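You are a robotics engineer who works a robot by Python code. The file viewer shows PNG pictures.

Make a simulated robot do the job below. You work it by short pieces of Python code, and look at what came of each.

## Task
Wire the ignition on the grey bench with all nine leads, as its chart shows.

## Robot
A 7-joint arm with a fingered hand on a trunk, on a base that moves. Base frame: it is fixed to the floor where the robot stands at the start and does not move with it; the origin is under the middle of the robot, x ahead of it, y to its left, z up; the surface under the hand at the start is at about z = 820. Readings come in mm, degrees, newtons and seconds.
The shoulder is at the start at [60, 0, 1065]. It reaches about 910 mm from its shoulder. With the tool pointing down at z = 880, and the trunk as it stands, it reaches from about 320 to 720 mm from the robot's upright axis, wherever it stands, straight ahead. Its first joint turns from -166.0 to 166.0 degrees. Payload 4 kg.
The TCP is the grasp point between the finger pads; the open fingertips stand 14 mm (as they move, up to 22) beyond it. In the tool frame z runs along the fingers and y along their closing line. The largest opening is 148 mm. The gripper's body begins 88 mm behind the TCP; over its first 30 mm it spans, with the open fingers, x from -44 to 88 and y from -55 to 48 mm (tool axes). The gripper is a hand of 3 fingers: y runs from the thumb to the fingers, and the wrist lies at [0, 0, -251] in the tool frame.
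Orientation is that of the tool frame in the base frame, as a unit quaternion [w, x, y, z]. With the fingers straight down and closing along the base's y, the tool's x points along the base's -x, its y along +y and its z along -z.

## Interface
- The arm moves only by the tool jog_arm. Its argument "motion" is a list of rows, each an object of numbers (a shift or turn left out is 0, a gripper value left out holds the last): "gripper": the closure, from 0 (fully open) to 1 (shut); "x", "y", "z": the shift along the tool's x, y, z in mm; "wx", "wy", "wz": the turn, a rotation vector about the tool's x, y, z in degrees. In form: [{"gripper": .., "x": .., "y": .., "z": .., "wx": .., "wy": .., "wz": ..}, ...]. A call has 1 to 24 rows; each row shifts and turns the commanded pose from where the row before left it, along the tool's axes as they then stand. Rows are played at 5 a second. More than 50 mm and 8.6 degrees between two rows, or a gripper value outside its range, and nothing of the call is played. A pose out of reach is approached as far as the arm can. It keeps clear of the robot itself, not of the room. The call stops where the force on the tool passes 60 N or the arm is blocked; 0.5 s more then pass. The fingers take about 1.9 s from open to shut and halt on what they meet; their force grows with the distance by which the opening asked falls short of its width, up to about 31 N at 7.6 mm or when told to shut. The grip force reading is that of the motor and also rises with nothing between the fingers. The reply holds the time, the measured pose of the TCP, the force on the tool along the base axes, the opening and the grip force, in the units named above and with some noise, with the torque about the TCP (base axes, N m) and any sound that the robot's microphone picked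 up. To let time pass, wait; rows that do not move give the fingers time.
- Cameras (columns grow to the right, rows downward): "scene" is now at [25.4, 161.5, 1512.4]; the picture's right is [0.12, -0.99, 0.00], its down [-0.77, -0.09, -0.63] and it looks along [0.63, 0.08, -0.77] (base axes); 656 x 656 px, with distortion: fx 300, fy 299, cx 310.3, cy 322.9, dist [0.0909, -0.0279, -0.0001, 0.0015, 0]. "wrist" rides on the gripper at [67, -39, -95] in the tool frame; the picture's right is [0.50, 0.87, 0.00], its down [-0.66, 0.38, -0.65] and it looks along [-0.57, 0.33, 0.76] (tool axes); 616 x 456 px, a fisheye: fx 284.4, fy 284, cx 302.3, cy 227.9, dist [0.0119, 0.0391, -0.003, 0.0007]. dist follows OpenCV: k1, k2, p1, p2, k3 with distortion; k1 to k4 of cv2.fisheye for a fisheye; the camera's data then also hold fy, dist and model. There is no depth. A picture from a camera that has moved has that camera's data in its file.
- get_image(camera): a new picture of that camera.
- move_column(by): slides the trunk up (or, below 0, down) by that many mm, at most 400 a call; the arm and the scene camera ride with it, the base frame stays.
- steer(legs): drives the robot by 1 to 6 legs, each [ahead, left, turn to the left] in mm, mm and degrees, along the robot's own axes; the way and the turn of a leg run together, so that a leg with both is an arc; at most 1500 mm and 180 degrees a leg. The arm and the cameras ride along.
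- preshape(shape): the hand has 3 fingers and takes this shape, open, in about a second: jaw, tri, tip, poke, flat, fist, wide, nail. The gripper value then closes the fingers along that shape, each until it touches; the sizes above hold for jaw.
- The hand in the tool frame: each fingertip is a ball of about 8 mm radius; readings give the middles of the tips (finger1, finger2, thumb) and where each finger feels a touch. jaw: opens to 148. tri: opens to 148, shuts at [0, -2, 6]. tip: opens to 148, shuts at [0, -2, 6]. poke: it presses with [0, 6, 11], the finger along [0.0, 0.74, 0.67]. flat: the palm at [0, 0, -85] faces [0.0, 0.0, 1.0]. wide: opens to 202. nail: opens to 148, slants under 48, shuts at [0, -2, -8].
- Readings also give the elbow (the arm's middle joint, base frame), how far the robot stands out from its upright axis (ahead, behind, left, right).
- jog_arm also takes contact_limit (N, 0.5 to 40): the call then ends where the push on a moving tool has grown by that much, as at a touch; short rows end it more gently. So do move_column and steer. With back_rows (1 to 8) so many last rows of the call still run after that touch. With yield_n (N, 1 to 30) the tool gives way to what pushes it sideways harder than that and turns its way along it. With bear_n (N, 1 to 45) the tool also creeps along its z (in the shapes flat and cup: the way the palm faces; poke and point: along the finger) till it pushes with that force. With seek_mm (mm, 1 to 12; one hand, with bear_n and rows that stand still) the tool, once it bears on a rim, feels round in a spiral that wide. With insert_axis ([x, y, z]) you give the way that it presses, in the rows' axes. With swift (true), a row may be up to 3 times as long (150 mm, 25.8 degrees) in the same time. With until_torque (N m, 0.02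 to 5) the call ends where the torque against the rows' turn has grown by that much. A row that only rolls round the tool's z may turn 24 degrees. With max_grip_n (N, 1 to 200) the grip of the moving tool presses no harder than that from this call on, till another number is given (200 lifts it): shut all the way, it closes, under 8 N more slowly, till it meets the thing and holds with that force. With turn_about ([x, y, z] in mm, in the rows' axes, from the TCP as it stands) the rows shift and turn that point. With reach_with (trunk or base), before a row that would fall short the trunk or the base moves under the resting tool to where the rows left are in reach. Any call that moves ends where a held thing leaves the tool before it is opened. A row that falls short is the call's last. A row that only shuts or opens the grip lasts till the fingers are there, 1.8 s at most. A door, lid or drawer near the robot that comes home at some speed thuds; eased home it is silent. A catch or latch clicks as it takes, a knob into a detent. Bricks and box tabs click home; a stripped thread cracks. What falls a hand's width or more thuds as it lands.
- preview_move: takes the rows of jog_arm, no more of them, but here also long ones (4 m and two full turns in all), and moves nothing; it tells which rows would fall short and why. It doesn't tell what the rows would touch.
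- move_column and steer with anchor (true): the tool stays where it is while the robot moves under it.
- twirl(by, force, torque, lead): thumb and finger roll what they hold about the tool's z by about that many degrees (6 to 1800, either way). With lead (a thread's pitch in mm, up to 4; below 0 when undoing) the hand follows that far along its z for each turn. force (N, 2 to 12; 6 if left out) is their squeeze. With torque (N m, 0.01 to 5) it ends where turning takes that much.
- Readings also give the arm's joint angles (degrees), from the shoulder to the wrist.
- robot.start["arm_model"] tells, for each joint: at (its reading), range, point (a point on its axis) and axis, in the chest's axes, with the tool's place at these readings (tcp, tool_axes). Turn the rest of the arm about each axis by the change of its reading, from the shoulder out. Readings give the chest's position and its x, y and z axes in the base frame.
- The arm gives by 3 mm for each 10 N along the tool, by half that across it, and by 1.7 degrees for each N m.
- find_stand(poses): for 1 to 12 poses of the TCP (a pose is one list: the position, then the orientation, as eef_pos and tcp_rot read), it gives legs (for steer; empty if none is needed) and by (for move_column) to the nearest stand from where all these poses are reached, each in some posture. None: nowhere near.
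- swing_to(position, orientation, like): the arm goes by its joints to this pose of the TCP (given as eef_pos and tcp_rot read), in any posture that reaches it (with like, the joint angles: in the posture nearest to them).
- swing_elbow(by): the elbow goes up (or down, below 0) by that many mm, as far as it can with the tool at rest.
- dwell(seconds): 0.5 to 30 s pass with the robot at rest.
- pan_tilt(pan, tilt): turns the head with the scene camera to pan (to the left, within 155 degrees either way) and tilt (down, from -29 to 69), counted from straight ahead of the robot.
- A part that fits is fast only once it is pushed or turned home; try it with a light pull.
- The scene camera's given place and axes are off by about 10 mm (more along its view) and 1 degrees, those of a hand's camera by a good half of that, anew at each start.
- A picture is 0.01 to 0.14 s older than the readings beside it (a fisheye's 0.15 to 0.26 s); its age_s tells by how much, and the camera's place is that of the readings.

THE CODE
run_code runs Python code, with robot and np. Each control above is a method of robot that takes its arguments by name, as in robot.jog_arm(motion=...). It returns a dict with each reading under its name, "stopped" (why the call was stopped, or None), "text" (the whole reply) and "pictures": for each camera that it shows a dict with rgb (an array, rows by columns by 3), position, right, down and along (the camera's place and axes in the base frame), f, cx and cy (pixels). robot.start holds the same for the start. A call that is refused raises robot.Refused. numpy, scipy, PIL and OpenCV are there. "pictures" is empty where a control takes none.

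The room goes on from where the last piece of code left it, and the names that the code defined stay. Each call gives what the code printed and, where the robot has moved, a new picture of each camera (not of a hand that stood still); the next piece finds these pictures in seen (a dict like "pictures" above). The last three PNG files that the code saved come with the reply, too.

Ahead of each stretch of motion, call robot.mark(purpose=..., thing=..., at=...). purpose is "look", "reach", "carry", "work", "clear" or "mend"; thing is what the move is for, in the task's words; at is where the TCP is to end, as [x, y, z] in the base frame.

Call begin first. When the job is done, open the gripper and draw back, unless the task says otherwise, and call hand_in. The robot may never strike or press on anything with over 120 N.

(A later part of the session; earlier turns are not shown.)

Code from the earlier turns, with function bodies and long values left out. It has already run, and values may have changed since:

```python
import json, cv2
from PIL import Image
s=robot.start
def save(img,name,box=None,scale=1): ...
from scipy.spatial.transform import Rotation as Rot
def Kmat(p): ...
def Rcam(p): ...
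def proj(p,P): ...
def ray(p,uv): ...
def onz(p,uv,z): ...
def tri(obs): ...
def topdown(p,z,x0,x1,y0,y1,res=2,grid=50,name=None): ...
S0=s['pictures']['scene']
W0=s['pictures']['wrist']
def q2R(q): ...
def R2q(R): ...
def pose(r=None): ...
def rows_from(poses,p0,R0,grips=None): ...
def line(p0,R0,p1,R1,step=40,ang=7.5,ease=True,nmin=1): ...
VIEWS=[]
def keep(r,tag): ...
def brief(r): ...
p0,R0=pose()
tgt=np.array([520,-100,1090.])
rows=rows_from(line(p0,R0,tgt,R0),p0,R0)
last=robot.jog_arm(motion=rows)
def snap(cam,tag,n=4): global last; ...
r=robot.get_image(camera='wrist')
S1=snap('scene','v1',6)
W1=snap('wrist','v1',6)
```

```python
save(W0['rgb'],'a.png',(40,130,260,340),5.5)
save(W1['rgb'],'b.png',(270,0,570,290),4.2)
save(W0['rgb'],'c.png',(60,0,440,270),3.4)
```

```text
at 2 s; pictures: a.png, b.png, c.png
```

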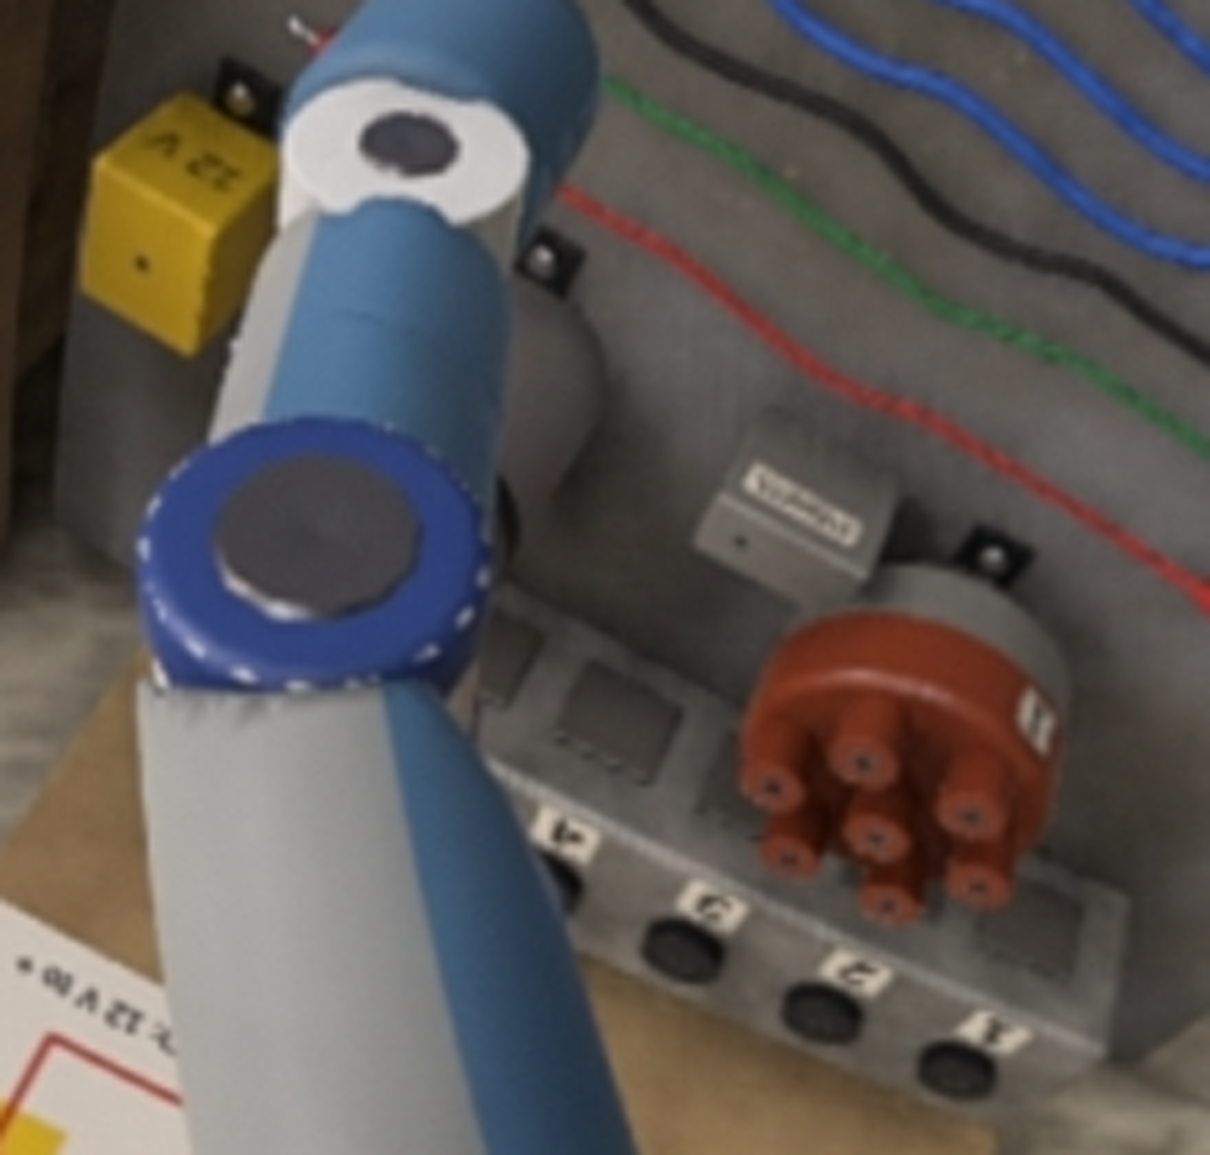

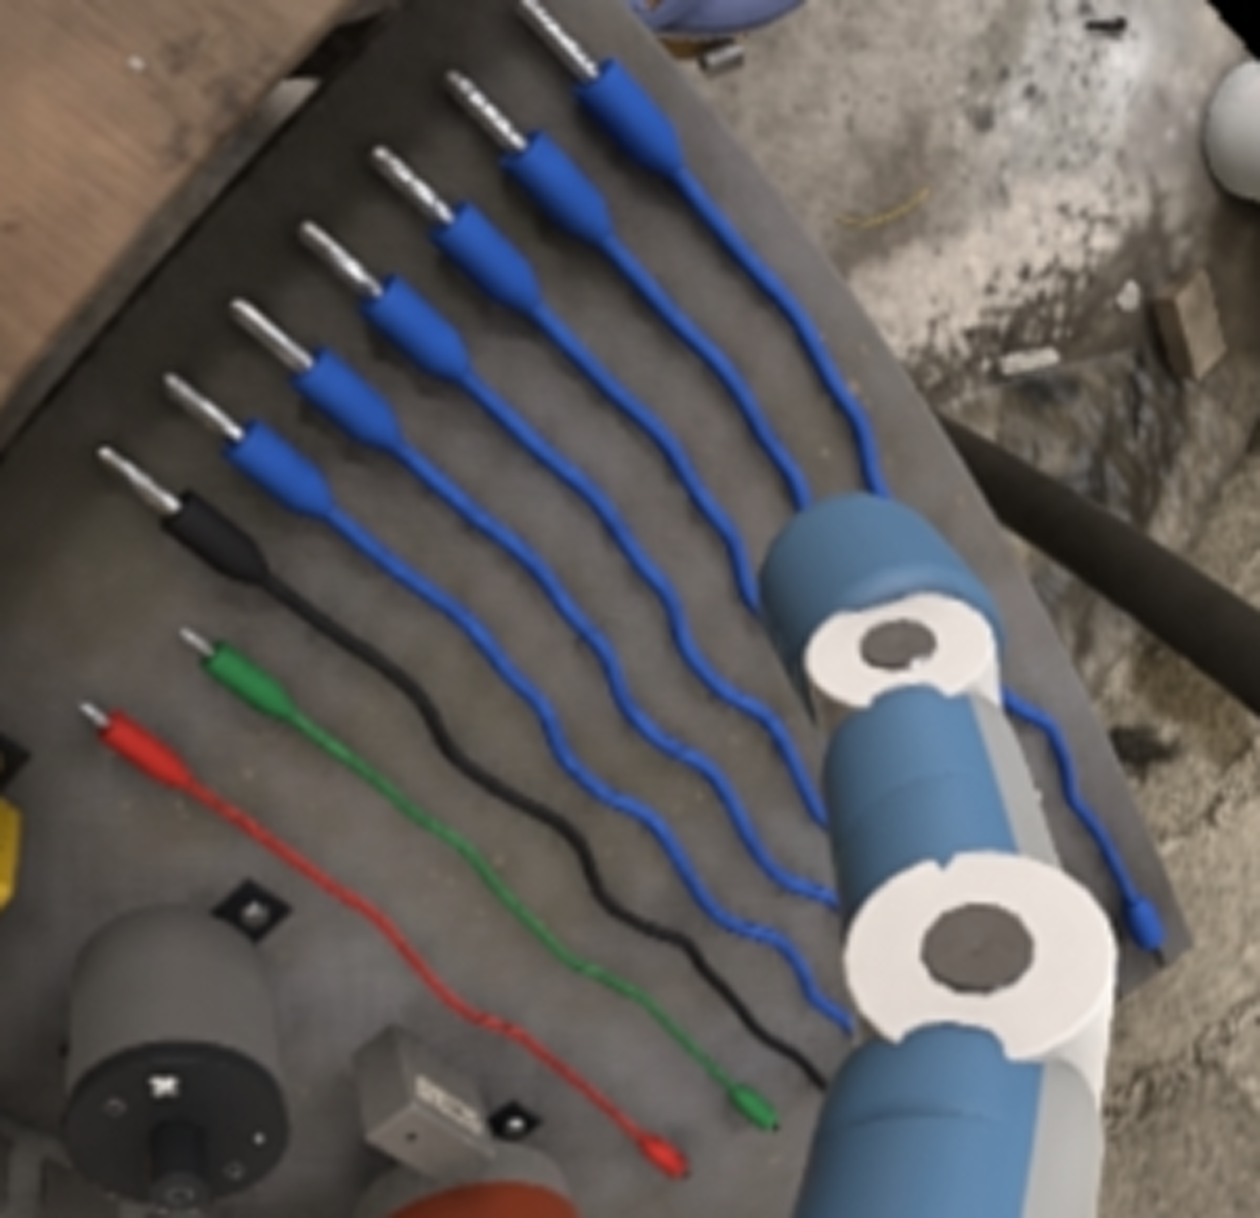

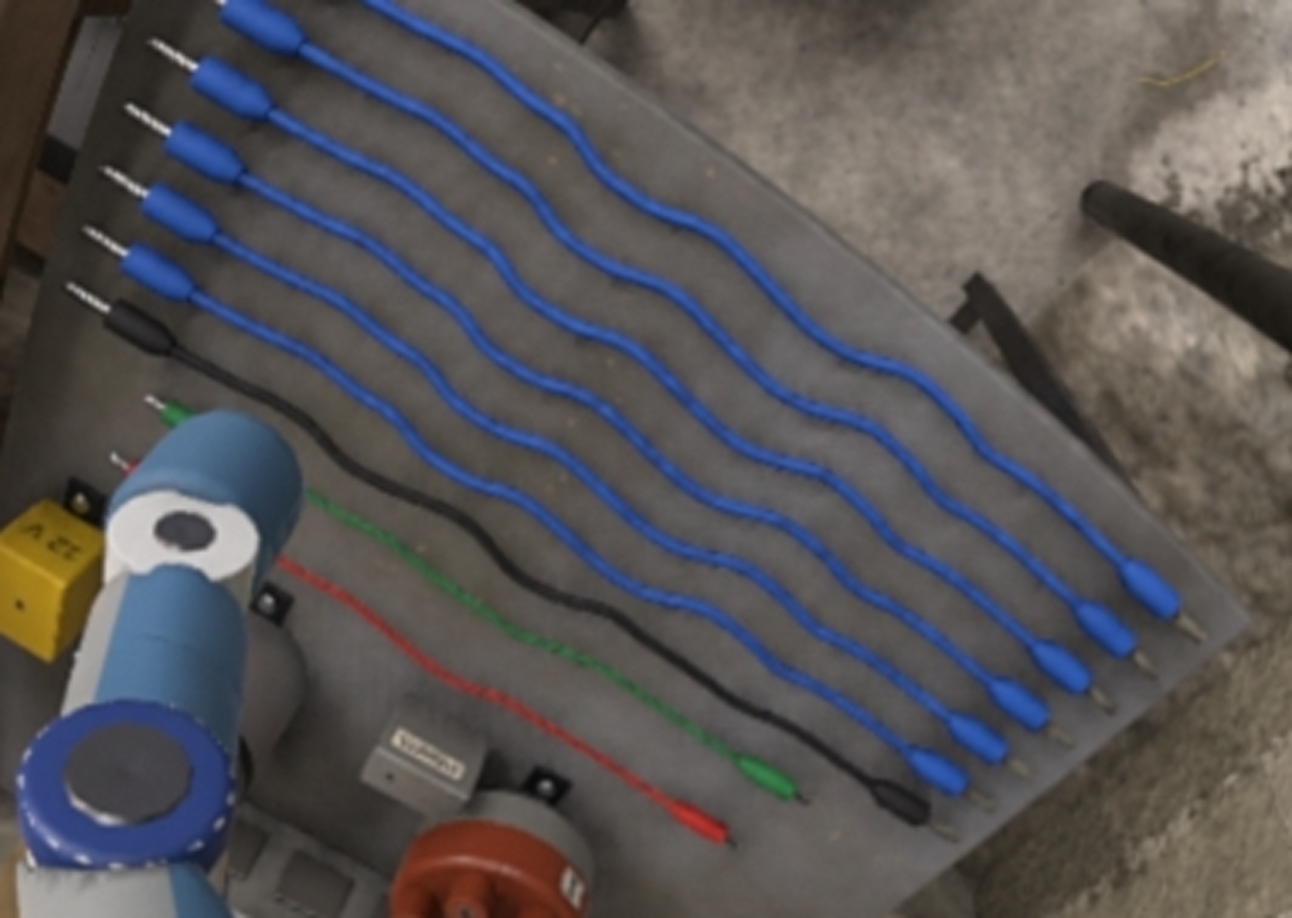

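```python
from scipy.optimize import least_squares
OBS=[]   # (view, name, uv, sigma)
def add(view,org,scale,d,sig=0.4):
    for k,v in d.items():
        for o in [o for o in OBS if o[0] is view and o[1]==k]: OBS[:]=[x for x in OBS if x is not o]
        OBS.append((view,k,np.array(org)+(np.array(v,float)+.5)/scale-.5,sig))
W0=[v for v in VIEWS if v['cam']=='wrist' and v['tag']=='start'][0]
W1['tcp'],W1['R']=pose();W1['tips']=np.array(last['fingertips'])
add(W1,(200,160),5.5,{'v12':(260,317),'s12':(369,112),'scoil':(717,313),'plus':(535,568),'minus':(692,653),'coil':(619,684),'pts':(923,608),'sdist':(1060,592),'c4':(1071,821),'c1':(1135,855),'c2':(955,849),'c0':(1027,882),'c6':(918,908),'c3':(986,937),'c5':(1090,913),'z6':(238,833),'z5':(394,899),'z3':(668,998),'z2':(779,1038),'z1':(880,1071)})
add(S1,(270,205),7,{'v12':(1009,583),'s12':(968,728),'scoil':(687,681),'plus':(803,473),'minus':(672,455),'coil':(745,417),'pts':(475,526),'sdist':(293,569),'c4':(343,396),'c1':(256,378),'c2':(407,356),'c0':(321,340),'c6':(384,302),'c3':(303,287),'c5':(238,324),'z1':(215,133),'z2':(336,155),'z3':(461,178),'z4':(589,201),'z5':(720,224),'z6':(856,248),'tRr':(940,785),'tRg':(905,858)})
add(W0,(40,130),5.5,{'v12':(141,263),'s12':(240,97),'scoil':(544,258),'pts':(740,541),'sdist':(994,555),'c4':(862,762),'c1':(970,815),'c2':(772,788),'c0':(875,837),'c6':(788,859),'c3':(889,907),'c5':(979,887),'z3':(682,957),'z2':(820,1021),'z1':(956,1076),'tRr':(291,22)})
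add(W1,(270,0),4.2,{'tRr':(83,706),'tRg':(183,631),'tRk':(101,451),'tR6':(168,377),'tR5':(235,302),'tR4':(303,226),'tR3':(376,149),'tR2':(449,74)},0.6)
add(W0,(60,0),3.4,{'tRg':(146,398),'tRk':(68,286),'tR6':(84,229),'tR5':(103,168),'tR4':(127,106),'tR3':(152,42)},0.6)
CAL={'wrist':np.zeros(6),'scene':np.zeros(6)}
def corr(v,c=None):
    c=CAL[v['cam']] if c is None else c
    R=Rcam(v);q=dict(v);q['position']=v['position']+R@c[:3];R2=R@Rot.from_rotvec(np.radians(c[3:])).as_matrix()
    q['right'],q['down'],q['along']=R2.T;return q
PT={}
def ba(extra=None,verbose=True):
    names=sorted({o[1] for o in OBS if sum(x[1]==o[1] for x in OBS)>1})
    X0=[]
    for n in names: X0.append(PT[n] if n in PT else tri([(corr(o[0]),o[2]) for o in OBS if o[1]==n])[0])
    vs=[]
    for o in OBS:
        if not any(o[0] is v for v in vs): vs.append(o[0])
    idx=[[(names.index(o[1]),o[2],o[3]) for o in OBS if o[0] is v and o[1] in names] for v in vs]
    def f(x):
        cal={'wrist':x[:6],'scene':x[6:12]};dv=x[12:12+6*len(vs)].reshape(-1,6);X=x[12+6*len(vs):].reshape(-1,3)
        r=[x[:3]/4,x[3:6]/.5,x[6:9]/8,x[9:12]/.8,(dv[:,:3]/.4).ravel(),(dv[:,3:]/.08).ravel()]
        for v,ii,d in zip(vs,idx,dv):
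            if not ii: continue
            q=corr(v,cal[v['cam']]+d)
            r.append(((proj(q,X[[i[0] for i in ii]])-np.array([i[1] for i in ii]))/np.array([i[2] for i in ii])[:,None]).ravel())
        if extra: r.append(extra(dict(zip(names,X)),cal))
        return np.concatenate(r)
    x0=np.r_[CAL['wrist'],CAL['scene'],np.zeros(6*len(vs)),np.ravel(X0)]
    so=least_squares(f,x0,loss='soft_l1',f_scale=2)
    CAL['wrist']=so.x[:6];CAL['scene']=so.x[6:12];X=so.x[12+6*len(vs):].reshape(-1,3)
    sd=np.sqrt(np.diag(np.linalg.inv(so.jac.T@so.jac)))
    for n,p in zip(names,X): PT[n]=p
    print('cal',{k:np.round(v,2) for k,v in CAL.items()},'sd',np.round(sd[:6],2),'rms',np.sqrt(np.mean(so.fun**2)).round(2))
    if verbose:
        for i,n in enumerate(names): print(n,np.round(PT[n],1),np.round(sd[12+6*len(vs)+3*i:][:3],1),[np.round(np.linalg.norm(proj(corr(o[0]),PT[n])-o[2]),1) for o in OBS if o[1]==n])
np.set_printoptions(suppress=True,precision=2,linewidth=160)
ba()
```

```text
cal {'wrist': array([ 1.67,  1.52, -1.26,  0.  , -0.38,  0.25]), 'scene': array([ 7.15,  3.81,  7.54, -0.39,  0.64, -0.47])} sd [3.86 3.81 3.77 0.42 0.19 0.17] rms 0.42
c0 [771.4 219.6 920.9] [4.9 4.2 5.3] [np.float64(0.1), np.float64(0.2), np.float64(0.1)]
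c1 [743.1 244.5 920.1] [4.9 4.2 5.2] [np.float64(0.2), np.float64(0.3), np.float64(0.2)]
c2 [765.9 182.2 920.7] [4.9 4.2 5.2] [np.float64(0.0), np.float64(0.0), np.float64(0.1)]
c3 [807.9 233.3 920.8] [5.1 4.2 5.5] [np.float64(0.1), np.float64(0.3), np.float64(0.3)]
c4 [735.7 206.3 921. ] [4.8 4.2 5.1] [np.float64(0.2), np.float64(0.2), np.float64(0.1)]
c5 [779.  258.2 920.3] [5.  4.2 5.4] [np.float64(0.2), np.float64(0.2), np.float64(0.1)]
c6 [800.7 195.1 921.5] [5.  4.2 5.4] [np.float64(0.1), np.float64(0.1), np.float64(0.0)]
coil [737.2  38.1 924.9] [4.9 4.2 5. ] [np.float64(0.1), np.float64(0.3)]
minus [739.6  64.6 901.4] [5.  4.2 5.1] [np.float64(0.2), np.float64(0.2)]
plus [731.9   9.1 900.1] [5.  4.2 5.1] [np.float64(0.2), np.float64(0.8)]
pts [722.7 143.9 865.2] [5.  4.2 5. ] [np.float64(0.0), np.float64(0.3), np.float64(0.1)]
s12 [671.4 -76.7 820.5] [5.  4.2 4.7] [np.float64(0.1), np.float64(0.5), np.float64(0.2)]
scoil [684.8  44.1 818.6] [5.  4.2 4.8] [np.float64(0.1), np.float64(0.2), np.float64(0.1)]
sdist [730.5 226.  818.7] [5.3 4.3 5.3] [np.float64(0.0), np.float64(0.6), np.float64(0.3)]
tR3 [433.  -74.4 823.1] [4.8 4.2 4.3] [np.float64(0.1), np.float64(0.2)]
tR4 [463.  -79.8 822.7] [4.8 4.2 4.3] [np.float64(0.1), np.float64(0.1)]
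tR5 [492.5 -84.8 824.4] [4.8 4.2 4.4] [np.float64(0.1), np.float64(0.1)]
tR6 [522.6 -89.8 824.3] [4.8 4.2 4.5] [np.float64(0.2), np.float64(0.3)]
tRg [594.1 -42.6 822.5] [4.9 4.2 4.6] [np.float64(0.5), np.float64(0.3), np.float64(0.4)]
tRk [553.4 -95.5 822.8] [4.9 4.2 4.6] [np.float64(0.2), np.float64(0.3)]
tRr [634.2 -58.3 823.3] [4.9 4.2 4.7] [np.float64(0.6), np.float64(0.4), np.float64(0.8)]
v12 [713.9 -83.5 867.3] [4.8 4.2 4.8] [np.float64(0.1), np.float64(0.1), np.float64(0.1)]
z1 [938.9 291.7 907.8] [5.7 4.5 6.3] [np.float64(0.2), np.float64(0.3), np.float64(0.4)]
z2 [928.4 230.  908.4] [5.5 4.4 6.1] [np.float64(0.1), np.float64(0.1), np.float64(0.1)]
z3 [916.4 168.5 908.8] [5.4 4.3 5.9] [np.float64(0.1), np.float64(0.2), np.float64(0.2)]
z5 [898.   44.9 908.6] [5.8 4.4 5.9] [np.float64(0.2), np.float64(0.3)]
z6 [886.2 -17.2 908.9] [5.9 4.4 5.8] [np.float64(0.2), np.float64(0.2)]
at 2 s; pictures: none, as the robot has not moved
```

```python
Sc=corr(S1)
save(S1['rgb'],'a.png',(180,330,520,656),3.6)
topdown(Sc,0,-300,1200,-600,900,0.8,grid=100,name='b.png')
topdown(corr(W1),816,300,1000,-450,520,1.3,grid=50,name='c.png')
for n,uv in {'FL':(199,351),'FR':(420,412),'BL':(277,227),'BR':(432,254)}.items(): print(n,onz(Sc,uv,815))
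```

```text
FL [444.77 497.91 815.  ]
FR [346.34 -76.74 815.  ]
BL [1045.3   399.34  815.  ]
BR [ 953.27 -181.3   815.  ]
at 2 s; pictures: a.png, b.png, c.png
```

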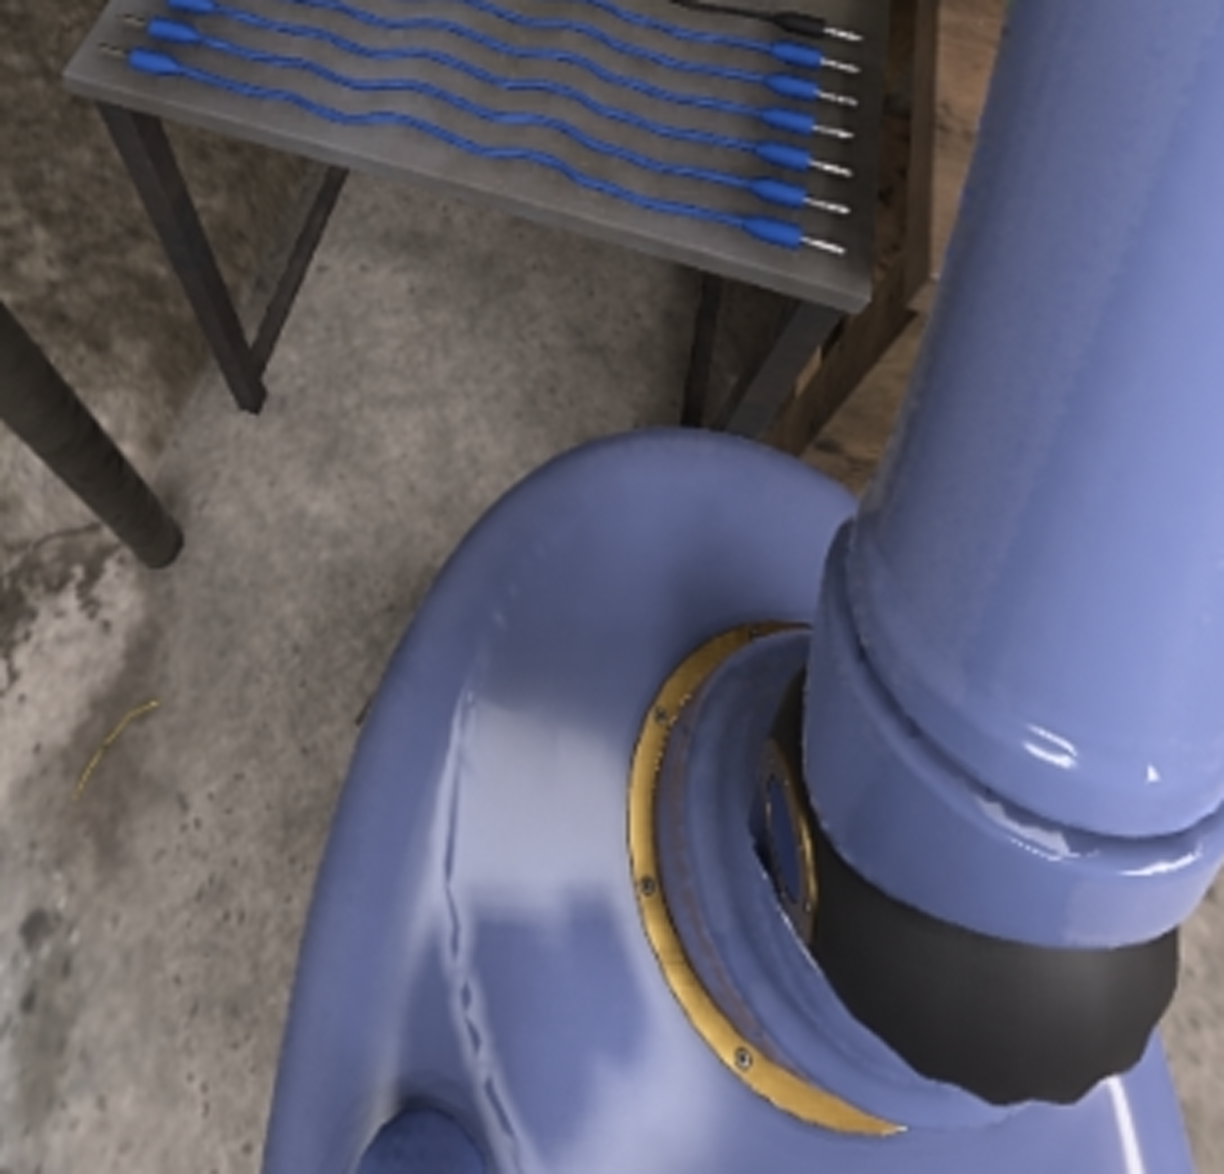

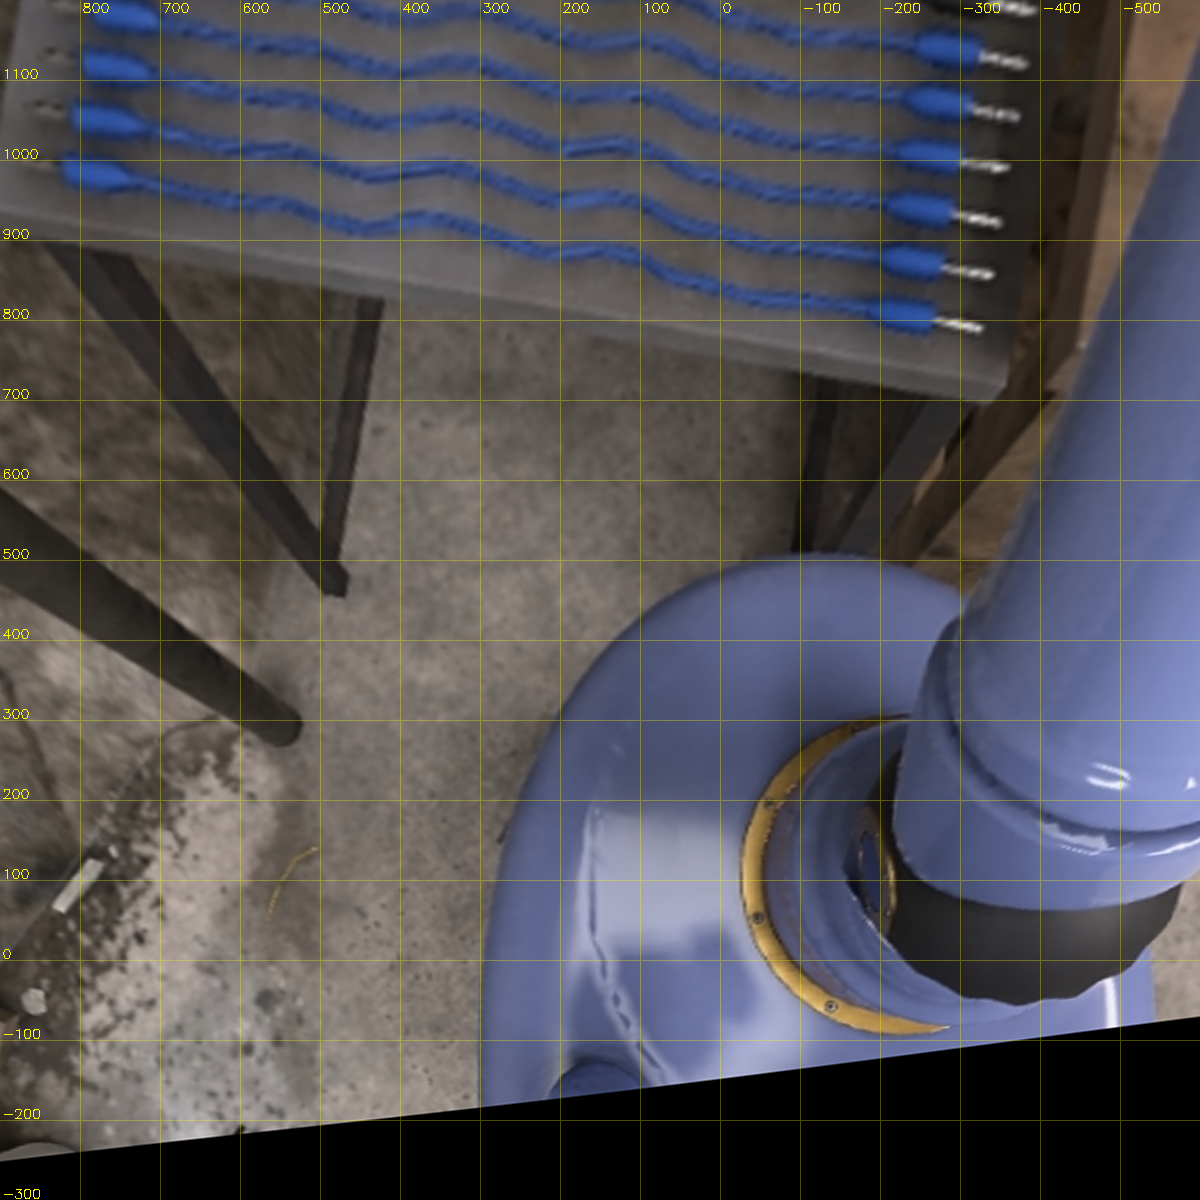

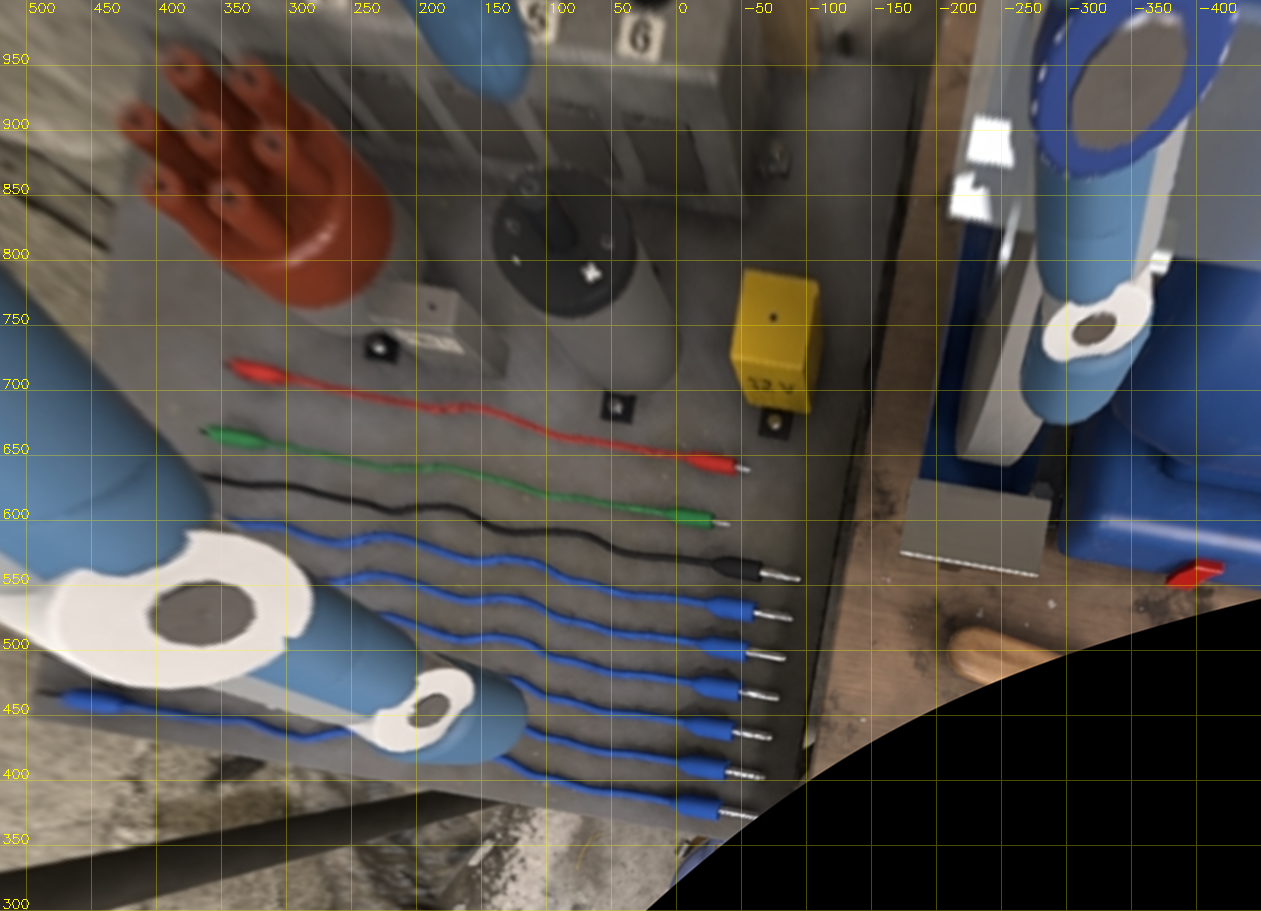

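```python
AM=robot.start['arm_model'];Q0=np.array(AM['at']);QR=np.array(AM['range']);AP=np.array(AM['point']);AA=np.array(AM['axis']);AA/=np.linalg.norm(AA,axis=1)[:,None]
T0R=np.array(AM['tool_axes']).T;T0p=np.array(AM['tcp'])
def fk(q,full=False):
    R=np.eye(3);t=np.zeros(3);pts=[];axs=[]
    for i in range(7):
        pts.append(R@AP[i]+t);axs.append(R@AA[i])
        Ri=Rot.from_rotvec(AA[i]*np.radians(q[i]-Q0[i])).as_matrix()
        t=t+R@(AP[i]-Ri@AP[i]);R=R@Ri
    return (R@T0p+t,R@T0R,np.array(pts),np.array(axs)) if full else (R@T0p+t,R@T0R)
print(fk(last['joint angles'])[0]+last['chest position'],last['eef_pos'])
def Rz(a): return Rot.from_euler('z',a,degrees=True).as_matrix()
def ik(p,R,q0,chest,hd,iters=150):
    pc=Rz(-hd)@(p-chest);Rc=Rz(-hd)@R;q=np.array(q0,float)
    for i in range(iters):
        t,Rt,pts,axs=fk(q,True)
        e=np.r_[pc-t,200*Rot.from_matrix(Rc@Rt.T).as_rotvec()]
        if np.linalg.norm(e)<.2: break
        J=np.vstack([np.cross(axs,t-pts).T,200*axs.T])
        free=np.ones(7)
        for _ in range(2):
            Jf=J*free;dq=Jf.T@np.linalg.solve(Jf@Jf.T+100*np.eye(6),e*min(1,60/np.linalg.norm(e)))
            qn=q+np.degrees(dq);free=np.where((qn<QR[:,0])|(qn>QR[:,1]),0,free)
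        q=np.clip(qn,QR[:,0],QR[:,1])
    return q,np.linalg.norm(e)
BH=-9.7
Ub=Rz(BH)@[1,0,0];Vb=Rz(BH)@[0,1,0];Ob=np.array([395.5,210.6,0]);UP=np.array([0,0,1.])
def bench(u,v,z): return Ob+u*Ub+v*Vb+z*UP
def tob(p): return np.array([(p-Ob)@Ub,(p-Ob)@Vb,p[2]])
def hv(a): return np.array([np.cos(np.radians(a)),np.sin(np.radians(a)),0])
def R_ins(t,psi):
    h=hv(psi);c,s_=np.cos(np.radians(t)),np.sin(np.radians(t));y=UP*c-h*s_;z=-UP*s_-h*c;return np.array([np.cross(y,z),y,z]).T
def R_pick(t,az):
    a=hv(az);c,s_=np.cos(np.radians(t)),np.sin(np.radians(t));y=-a*c-UP*s_;z=a*s_-UP*c;return np.array([np.cross(y,z),y,z]).T
PT['z4']=(PT['z3']+PT['z5'])/2
for k in ['z1','z3','z6','c0','coil','plus','minus','pts','v12','tR3','tRk','tRg','tRr']: print(k,tob(PT[k]))
for t in (55,62,68,80):
    P=[list(PT[k]+[0,0,22])+R2q(R_ins(t,180+BH)) for k in ('z1','z6')]
    r=robot.find_stand(poses=P);print(t,r['text'])
```

```text
[ 522.21 -100.17 1087.61] [522.0, -100.0, 1088.2]
z1 [521.93 171.51 907.78]
z3 [520.52  46.25 908.79]
z6 [ 522.12 -141.9   908.93]
c0 [369.    72.23 920.9 ]
coil [ 365.93 -112.47  924.89]
plus [ 365.54 -141.93  900.13]
minus [363.81 -85.93 901.45]
pts [333.79 -10.6  865.25]
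v12 [ 363.39 -236.24  867.26]
tR3 [  84.97 -274.62  823.09]
tRk [ 207.21 -275.09  822.79]
tRg [ 238.41 -216.09  822.52]
tRr [ 280.57 -224.86  823.26]
55 legs: [[300.0, 225.0, 0.0], [0.0, 0.0, 15.0]]
by: -200.0
62 legs: [[300.0, 225.0, 0.0], [0.0, 0.0, 15.0]]
by: -200.0
68 legs: [[300.0, 225.0, 0.0], [0.0, 0.0, 15.0]]
by: -200.0
80 legs: [[300.0, 225.0, 0.0], [0.0, 0.0, 15.0]]
by: -200.0
at 2 s; pictures: scene, wrist
```

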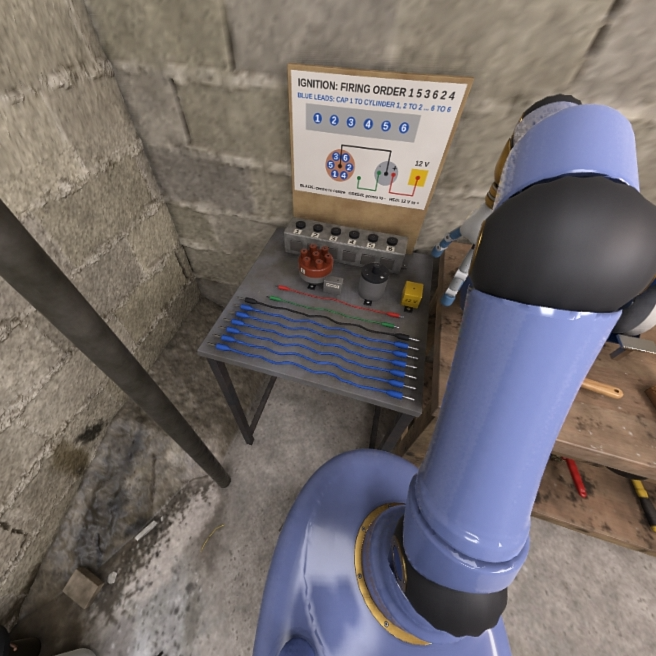

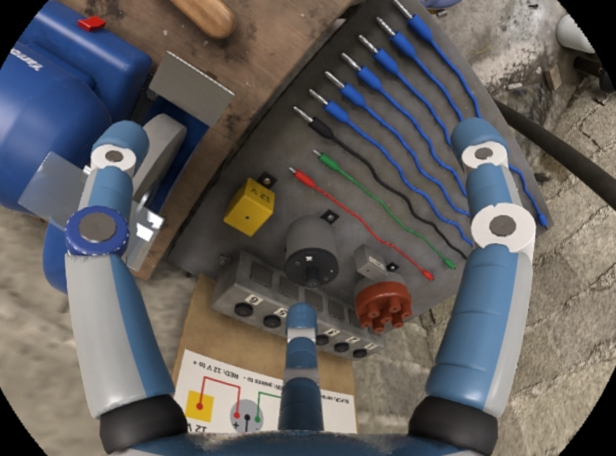

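```python
for t in (20,35,45,55,65):
    for ks in (('z6',),('z1',),('c0',)):
        P=[list(PT[k]+[0,0,22])+R2q(R_ins(t,180+BH)) for k in ks]
        r=robot.find_stand(poses=P);print(t,ks,r['text'].replace('\n',' '))
save(S1['rgb'],'a.png',(230,420,560,656),3.6)
save(W1['rgb'],'b.png',(380,0,616,120),5)
```

```text
20 ('z6',) legs: [[75.0, 0.0, 0.0]] by: 0.0
20 ('z1',) legs: [[150.0, 150.0, 0.0]] by: 0.0
20 ('c0',) legs: [[75.0, 0.0, 0.0]] by: 0.0
35 ('z6',) legs: [[150.0, 150.0, 0.0]] by: 0.0
35 ('z1',) legs: [[150.0, 225.0, 0.0]] by: 0.0
35 ('c0',) legs: [[75.0, 0.0, 0.0]] by: 0.0
45 ('z6',) legs: [[150.0, 150.0, 0.0]] by: 0.0
45 ('z1',) legs: [[225.0, 225.0, 0.0]] by: -200.0
45 ('c0',) legs: [[75.0, 0.0, 0.0]] by: 0.0
55 ('z6',) legs: [[150.0, 150.0, 0.0]] by: 0.0
55 ('z1',) legs: [[300.0, 225.0, 0.0], [0.0, 0.0, 15.0]] by: -200.0
55 ('c0',) legs: [[75.0, 75.0, 0.0]] by: 0.0
65 ('z6',) legs: [[150.0, 150.0, 0.0]] by: 0.0
65 ('z1',) legs: [[300.0, 225.0, 0.0], [0.0, 0.0, 15.0]] by: -200.0
65 ('c0',) legs: [[150.0, 150.0, 0.0]] by: 0.0
at 2 s; pictures: scene, wrist, a.png, b.png
```

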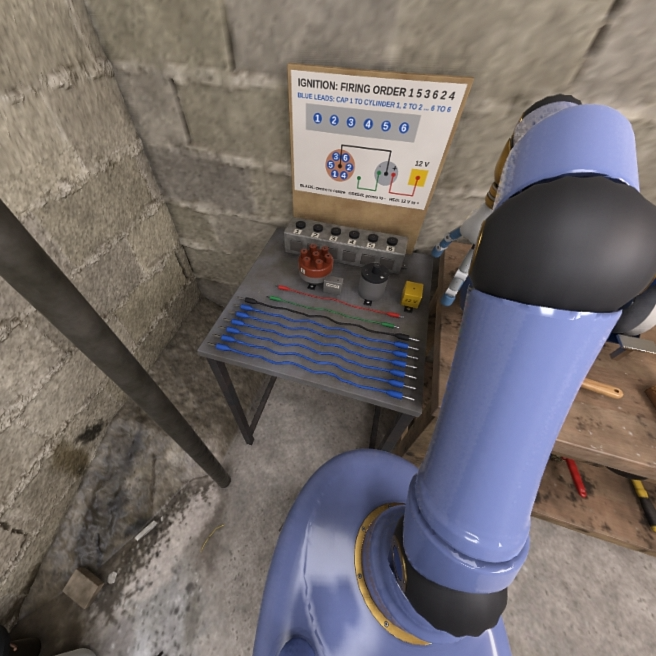

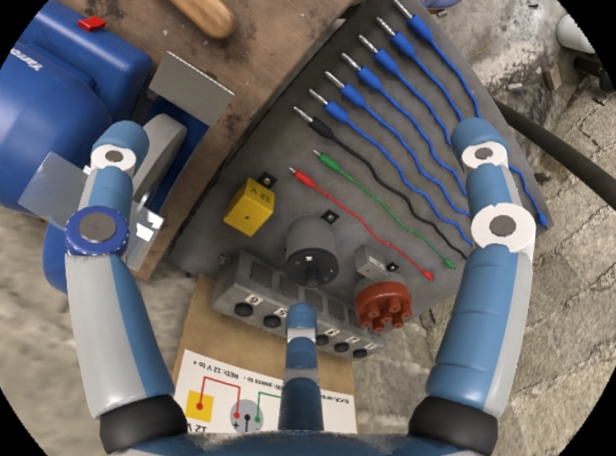

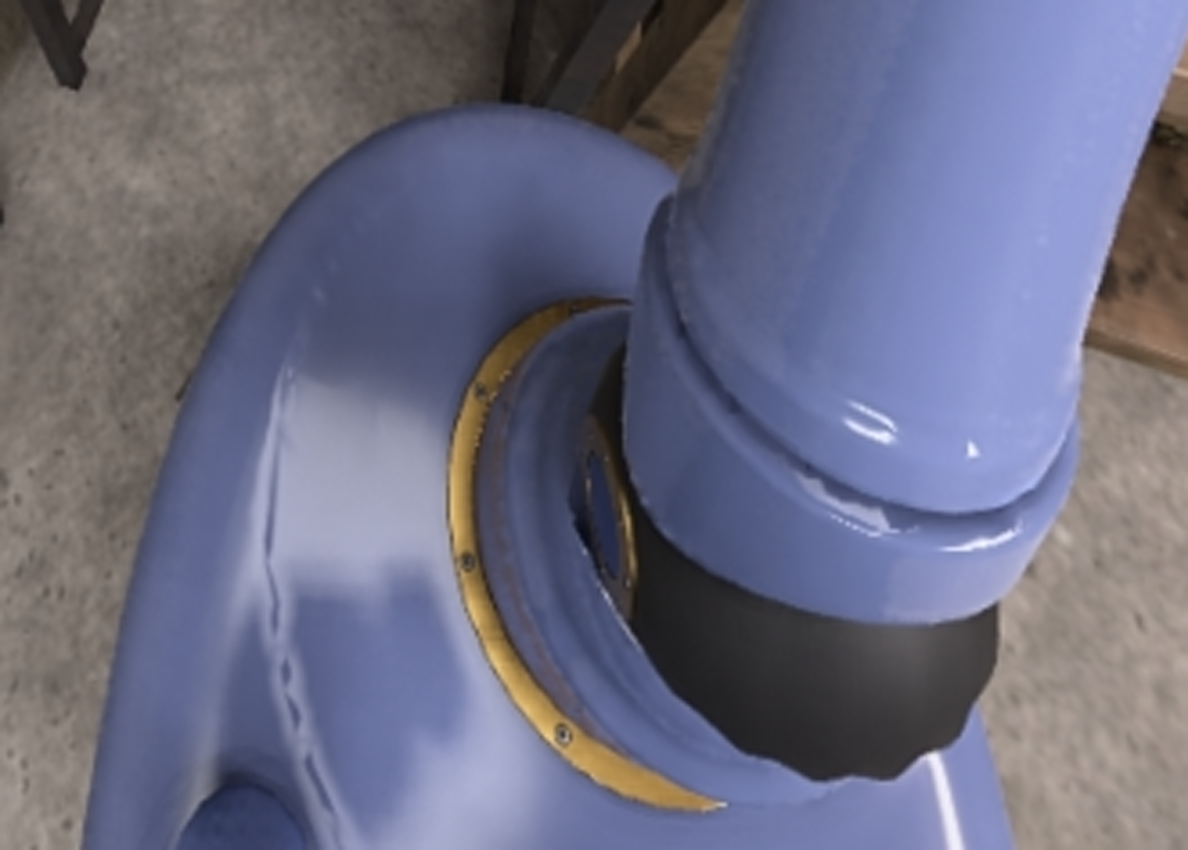

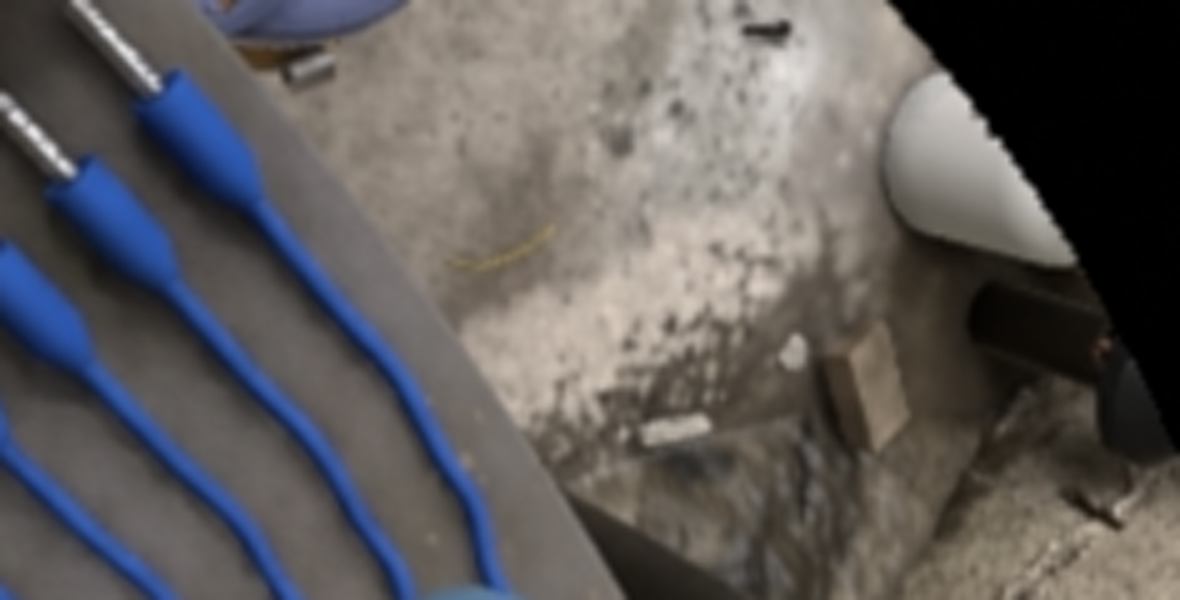

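```python
def swivel_solutions(p,R,chest,hd,n=24,seed=0):
    rng=np.random.default_rng(seed);out=[]
    w=Rz(-hd)@(p-251*R[:,2]-chest)-[60,0,0];az=np.degrees(np.arctan2(w[1],w[0]))
    for i in range(n):
        q0=np.array([-az+rng.uniform(-50,50),rng.uniform(-10,60),rng.uniform(-60,60),rng.uniform(40,130),rng.uniform(-90,90),rng.uniform(20,90),rng.uniform(-160,160)])
        q,e=ik(p,R,q0,chest,hd,60)
        if e<1:
            m=np.minimum(q-QR[:,0],QR[:,1]-q);out.append((m.min(),q,fk(q,True)[2][3]))
    return sorted(out,key=lambda o:-o[0])
tests={'b1R':(bench(25,-230,823),R_pick(42,BH-90)),'b1L':(bench(25,228,823),R_pick(42,BH+90)),'b6R':(bench(175,-230,823),R_pick(42,BH-90)),'b6L':(bench(175,228,823),R_pick(42,BH+90)),
 'z1':(PT['z1']+[0,0,55],R_ins(66,180+BH)),'z6':(PT['z6']+[0,0,55],R_ins(66,180+BH)),'c1':(PT['c1']+[0,0,25],R_ins(66,180+BH)),'v12':(PT['v12']+[0,0,25],R_ins(66,180+BH))}
import time
t0=time.time()
for u,v,zc in ((-240,0,1064),(-240,0,1150),(-260,0,1150)):
    ch=bench(u,v,zc);print('stand',u,v,zc,ch)
    for k,(p,R) in tests.items():
        so=swivel_solutions(p,R,ch,BH,8)
        print('  ',k,len(so),(round(so[0][0],1),np.round(so[0][1]),np.round(so[0][2])) if so else None)
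print(time.time()-t0)
```

```text
stand -240 0 1064 [ 158.93  251.04 1064.  ]
   b1R 0 None
   b1L 0 None
   b6R 8 (np.float64(20.9), array([ 45.,  47.,  41., 126., -94.,  68., -24.]), array([ 262., -170.,  212.]))
   b6L 8 (np.float64(20.9), array([  17.,   42.,   31.,  126., -116.,  -24., -145.]), array([304., -57., 228.]))
   z1 8 (np.float64(43.6), array([-25.,  58., -25.,  46.,  18.,  56.,   9.]), array([340., 116., 151.]))
   z6 7 (np.float64(47.6), array([  1.,  57., -31.,  50.,  38.,  57., -29.]), array([359., -23., 158.]))
   c1 6 (np.float64(37.1), array([ 15.,  25.,  33., 110., -40.,  30.,  45.]), array([231., -24., 291.]))
   v12 7 (np.float64(53.1), array([ 61.,  48.,  49.,  94., -43.,  34.,   2.]), array([ 213., -220.,  207.]))
stand -240 0 1150 [ 158.93  251.04 1150.  ]
   b1R 0 None
   b1L 0 None
   b6R 8 (np.float64(25.6), array([  43.,   62.,   36.,  121., -106.,   71.,  -15.]), array([ 303., -194.,  135.]))
   b6L 8 (np.float64(25.6), array([ 32.,  69.,  47., 121., -13.,   6.,  95.]), array([ 347., -151.,   98.]))
   z1 8 (np.float64(50.0), array([-17.,  61.,  -1.,  52.,  -8.,  44.,  21.]), array([359.,  88., 133.]))
   z6 7 (np.float64(53.5), array([ -0.,  62., -31.,  56.,  44.,  48., -34.]), array([372., -17., 130.]))
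   c1 6 (np.float64(34.1), array([  6.,  34.,  23., 113., -58.,  20.,  63.]), array([276.,  -9., 261.]))
   v12 7 (np.float64(52.4), array([ 48.,  51.,  27.,  95., -26.,  19., -10.]), array([ 262., -196.,  188.]))
stand -260 0 1150 [ 139.22  254.41 1150.  ]
   b1R 8 (np.float64(2.8), array([  50.,   60.,   32.,  144., -120.,   75.,    3.]), array([ 270., -225.,  141.]))
   b1L 8 (np.float64(2.7), array([-137.,  -79., -129.,  144., -148.,   21., -140.]), array([ 325., -207.,   41.]))
   b6R 8 (np.float64(29.6), array([  41.,   62.,   36.,  117., -104.,   71.,  -18.]), array([ 308., -191.,  130.]))
   b6L 8 (np.float64(29.5), array([ 32.,  70.,  47., 117., -11.,   9.,  93.]), array([ 350., -148.,   95.]))
   z1 8 (np.float64(38.5), array([-26.,  70., -34.,  40.,  30.,  52.,   6.]), array([361., 126.,  89.]))
   z6 7 (np.float64(43.2), array([ 17.,  64.,  11.,  45.,  -6.,  47., -11.]), array([367., -87., 113.]))
   c1 6 (np.float64(38.6), array([  7.,  37.,  25., 108., -56.,  22.,  60.]), array([287., -15., 251.]))
   v12 7 (np.float64(57.2), array([  5.,  54., -32.,  90.,  70.,  36., -78.]), array([348., -47., 171.]))
6.0689733028411865
at 2 s; pictures: none, as the robot has not moved
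```

```python
def leg_to(x,y,hd):
    x0,y0,h0=last['robot x, y, heading'];d=(Rz(-h0)@[x-x0,y-y0,0])[:2];th=np.radians(hd-h0)
    M=np.eye(2) if abs(th)<1e-4 else np.array([[np.sin(th),-(1-np.cos(th))],[1-np.cos(th),np.sin(th)]])/th
    a=np.linalg.solve(M,d);return [float(a[0]),float(a[1]),float(hd-h0)]
B=bench(-248,5,0);lg=leg_to(B[0],B[1],BH);print(B,lg)
robot.mark(purpose='reach',thing='red lead',at=list(B+Rz(BH)@pose()[0]))
last=robot.steer(legs=[lg]);print(last['text'])
def wsnap(tag,n=4):
    global last
    r=robot.jog_arm(motion=[{}]) if False else None
    v=snap('wrist',tag,n);v['tcp'],v['R']=pose();v['tips']=np.array(last['fingertips']);return v
W2=wsnap('v2');S2=snap('scene','v2',4)
save(W2['rgb'],'a.png',None,2.2)
```

```text
[151.89 257.31   0.  ] [130.02000714551517, 270.9075290894465, -10.0]
clock: 4.8
eef_pos: [651.0, 77.0, 1089.1]
tcp_rot: [0.0, 0.086, 0.996, -0.001]
force: [-0.3, -1.0, 0.0]
moment: [-0.01, 0.01, 0.0]
gripper_width: 147.9
finger_force: 0.1
shape: jaw
fingertips: [[70.6, 41.7, 6.1], [-71.2, 40.7, 6.4], [0.7, -81.9, 5.6]]
joint angles: [-9.5, 21.9, -29.7, 81.9, 10.8, 79.0, -110.5]
elbow: [366.6, 237.1, 1362.0]
trunk travel left (down, up): [-500.0, 90.0]
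robot x, y, heading: [156.4, 264.8, -9.8]
stands out: [605.0, 340.0, 336.0, 316.0]
chest position: [153.5, 263.8, 1065.5]
chest axes: [[0.9855, -0.1698, -0.0004], [0.1698, 0.9855, -0.0001], [0.0004, 0.0, 1.0]]
head pan, tilt: [6.9, 50.7]
at 5 s; pictures: scene, wrist, a.png
```

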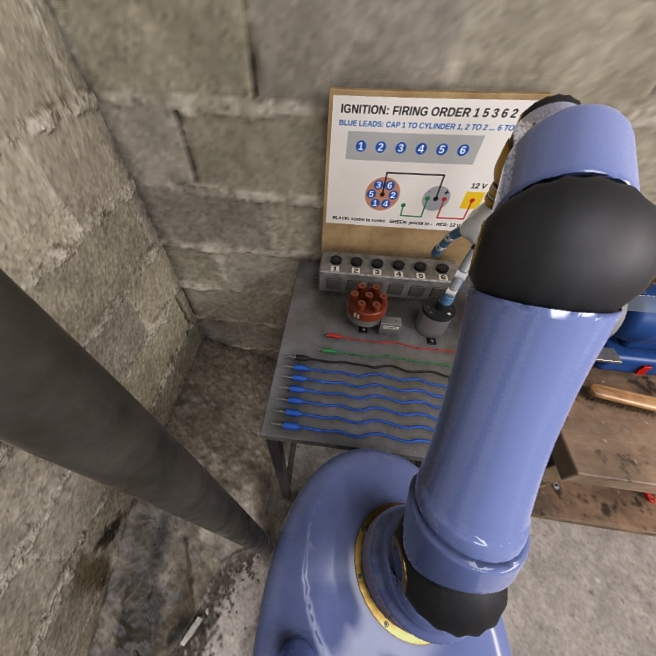

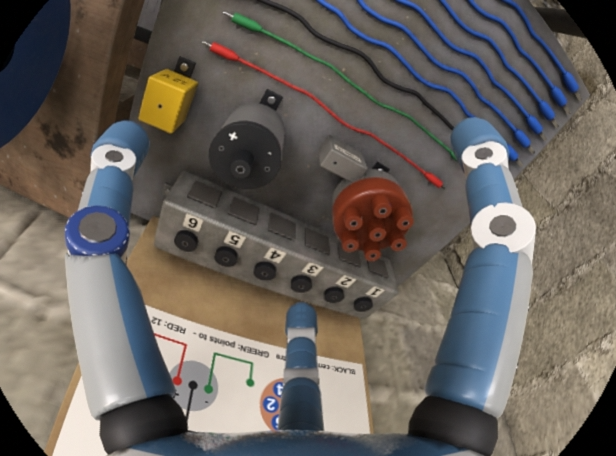

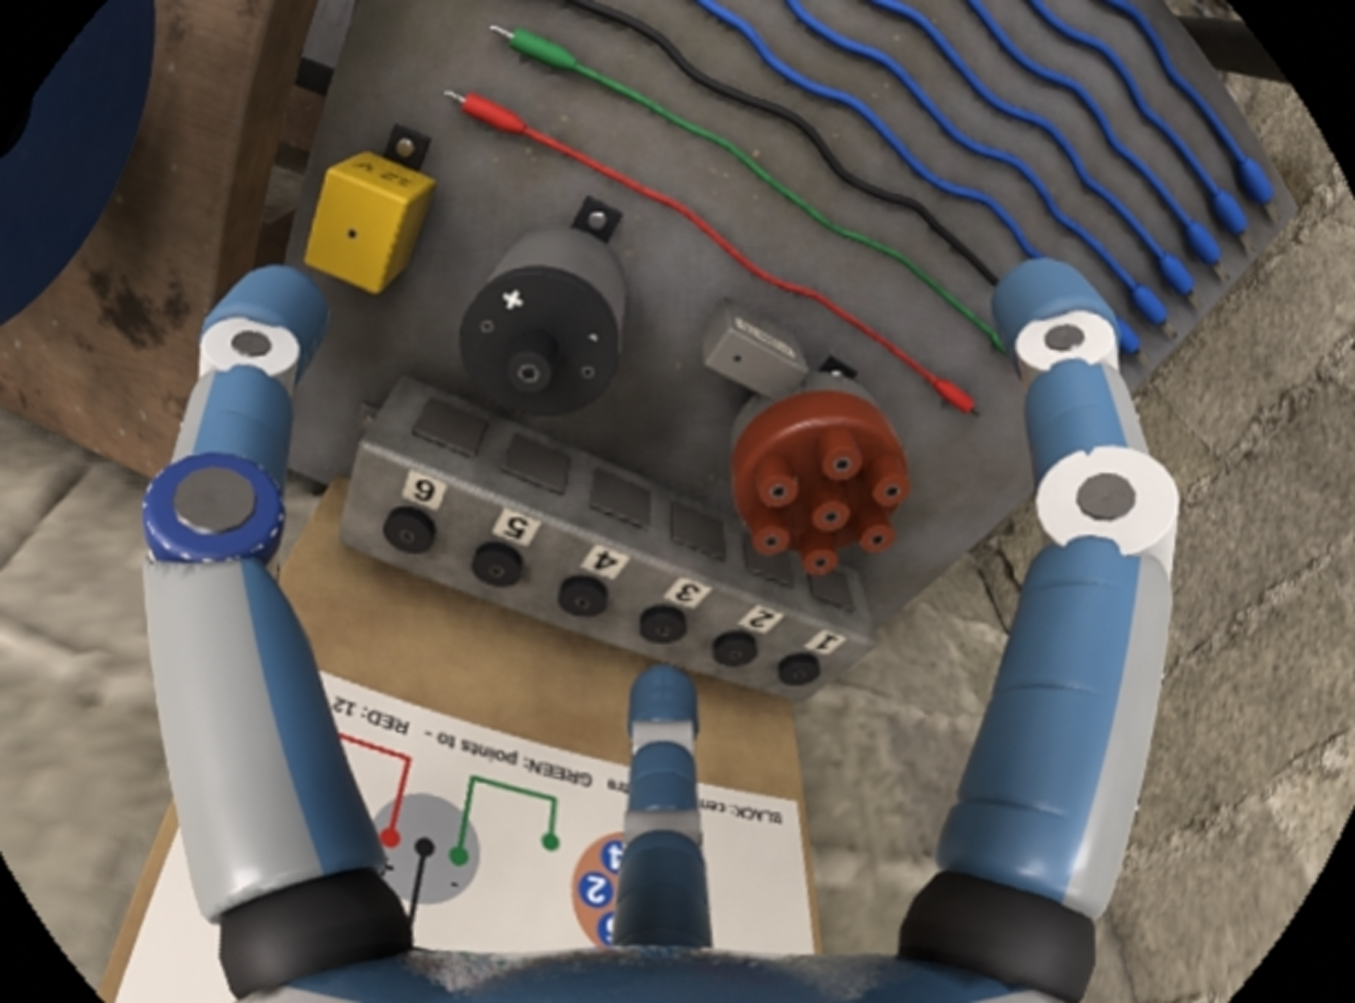

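```python
save(W2['rgb'],'a.png',(130,10,320,200),6.5)
save(W2['rgb'],'b.png',(300,130,460,320),6.5)
g=np.clip((W2['rgb']/255.)**0.6*255,0,255).astype(np.uint8)
save(g,'c.png',(165,205,385,325),6)
```

```text
at 5 s; pictures: a.png, b.png, c.png
```

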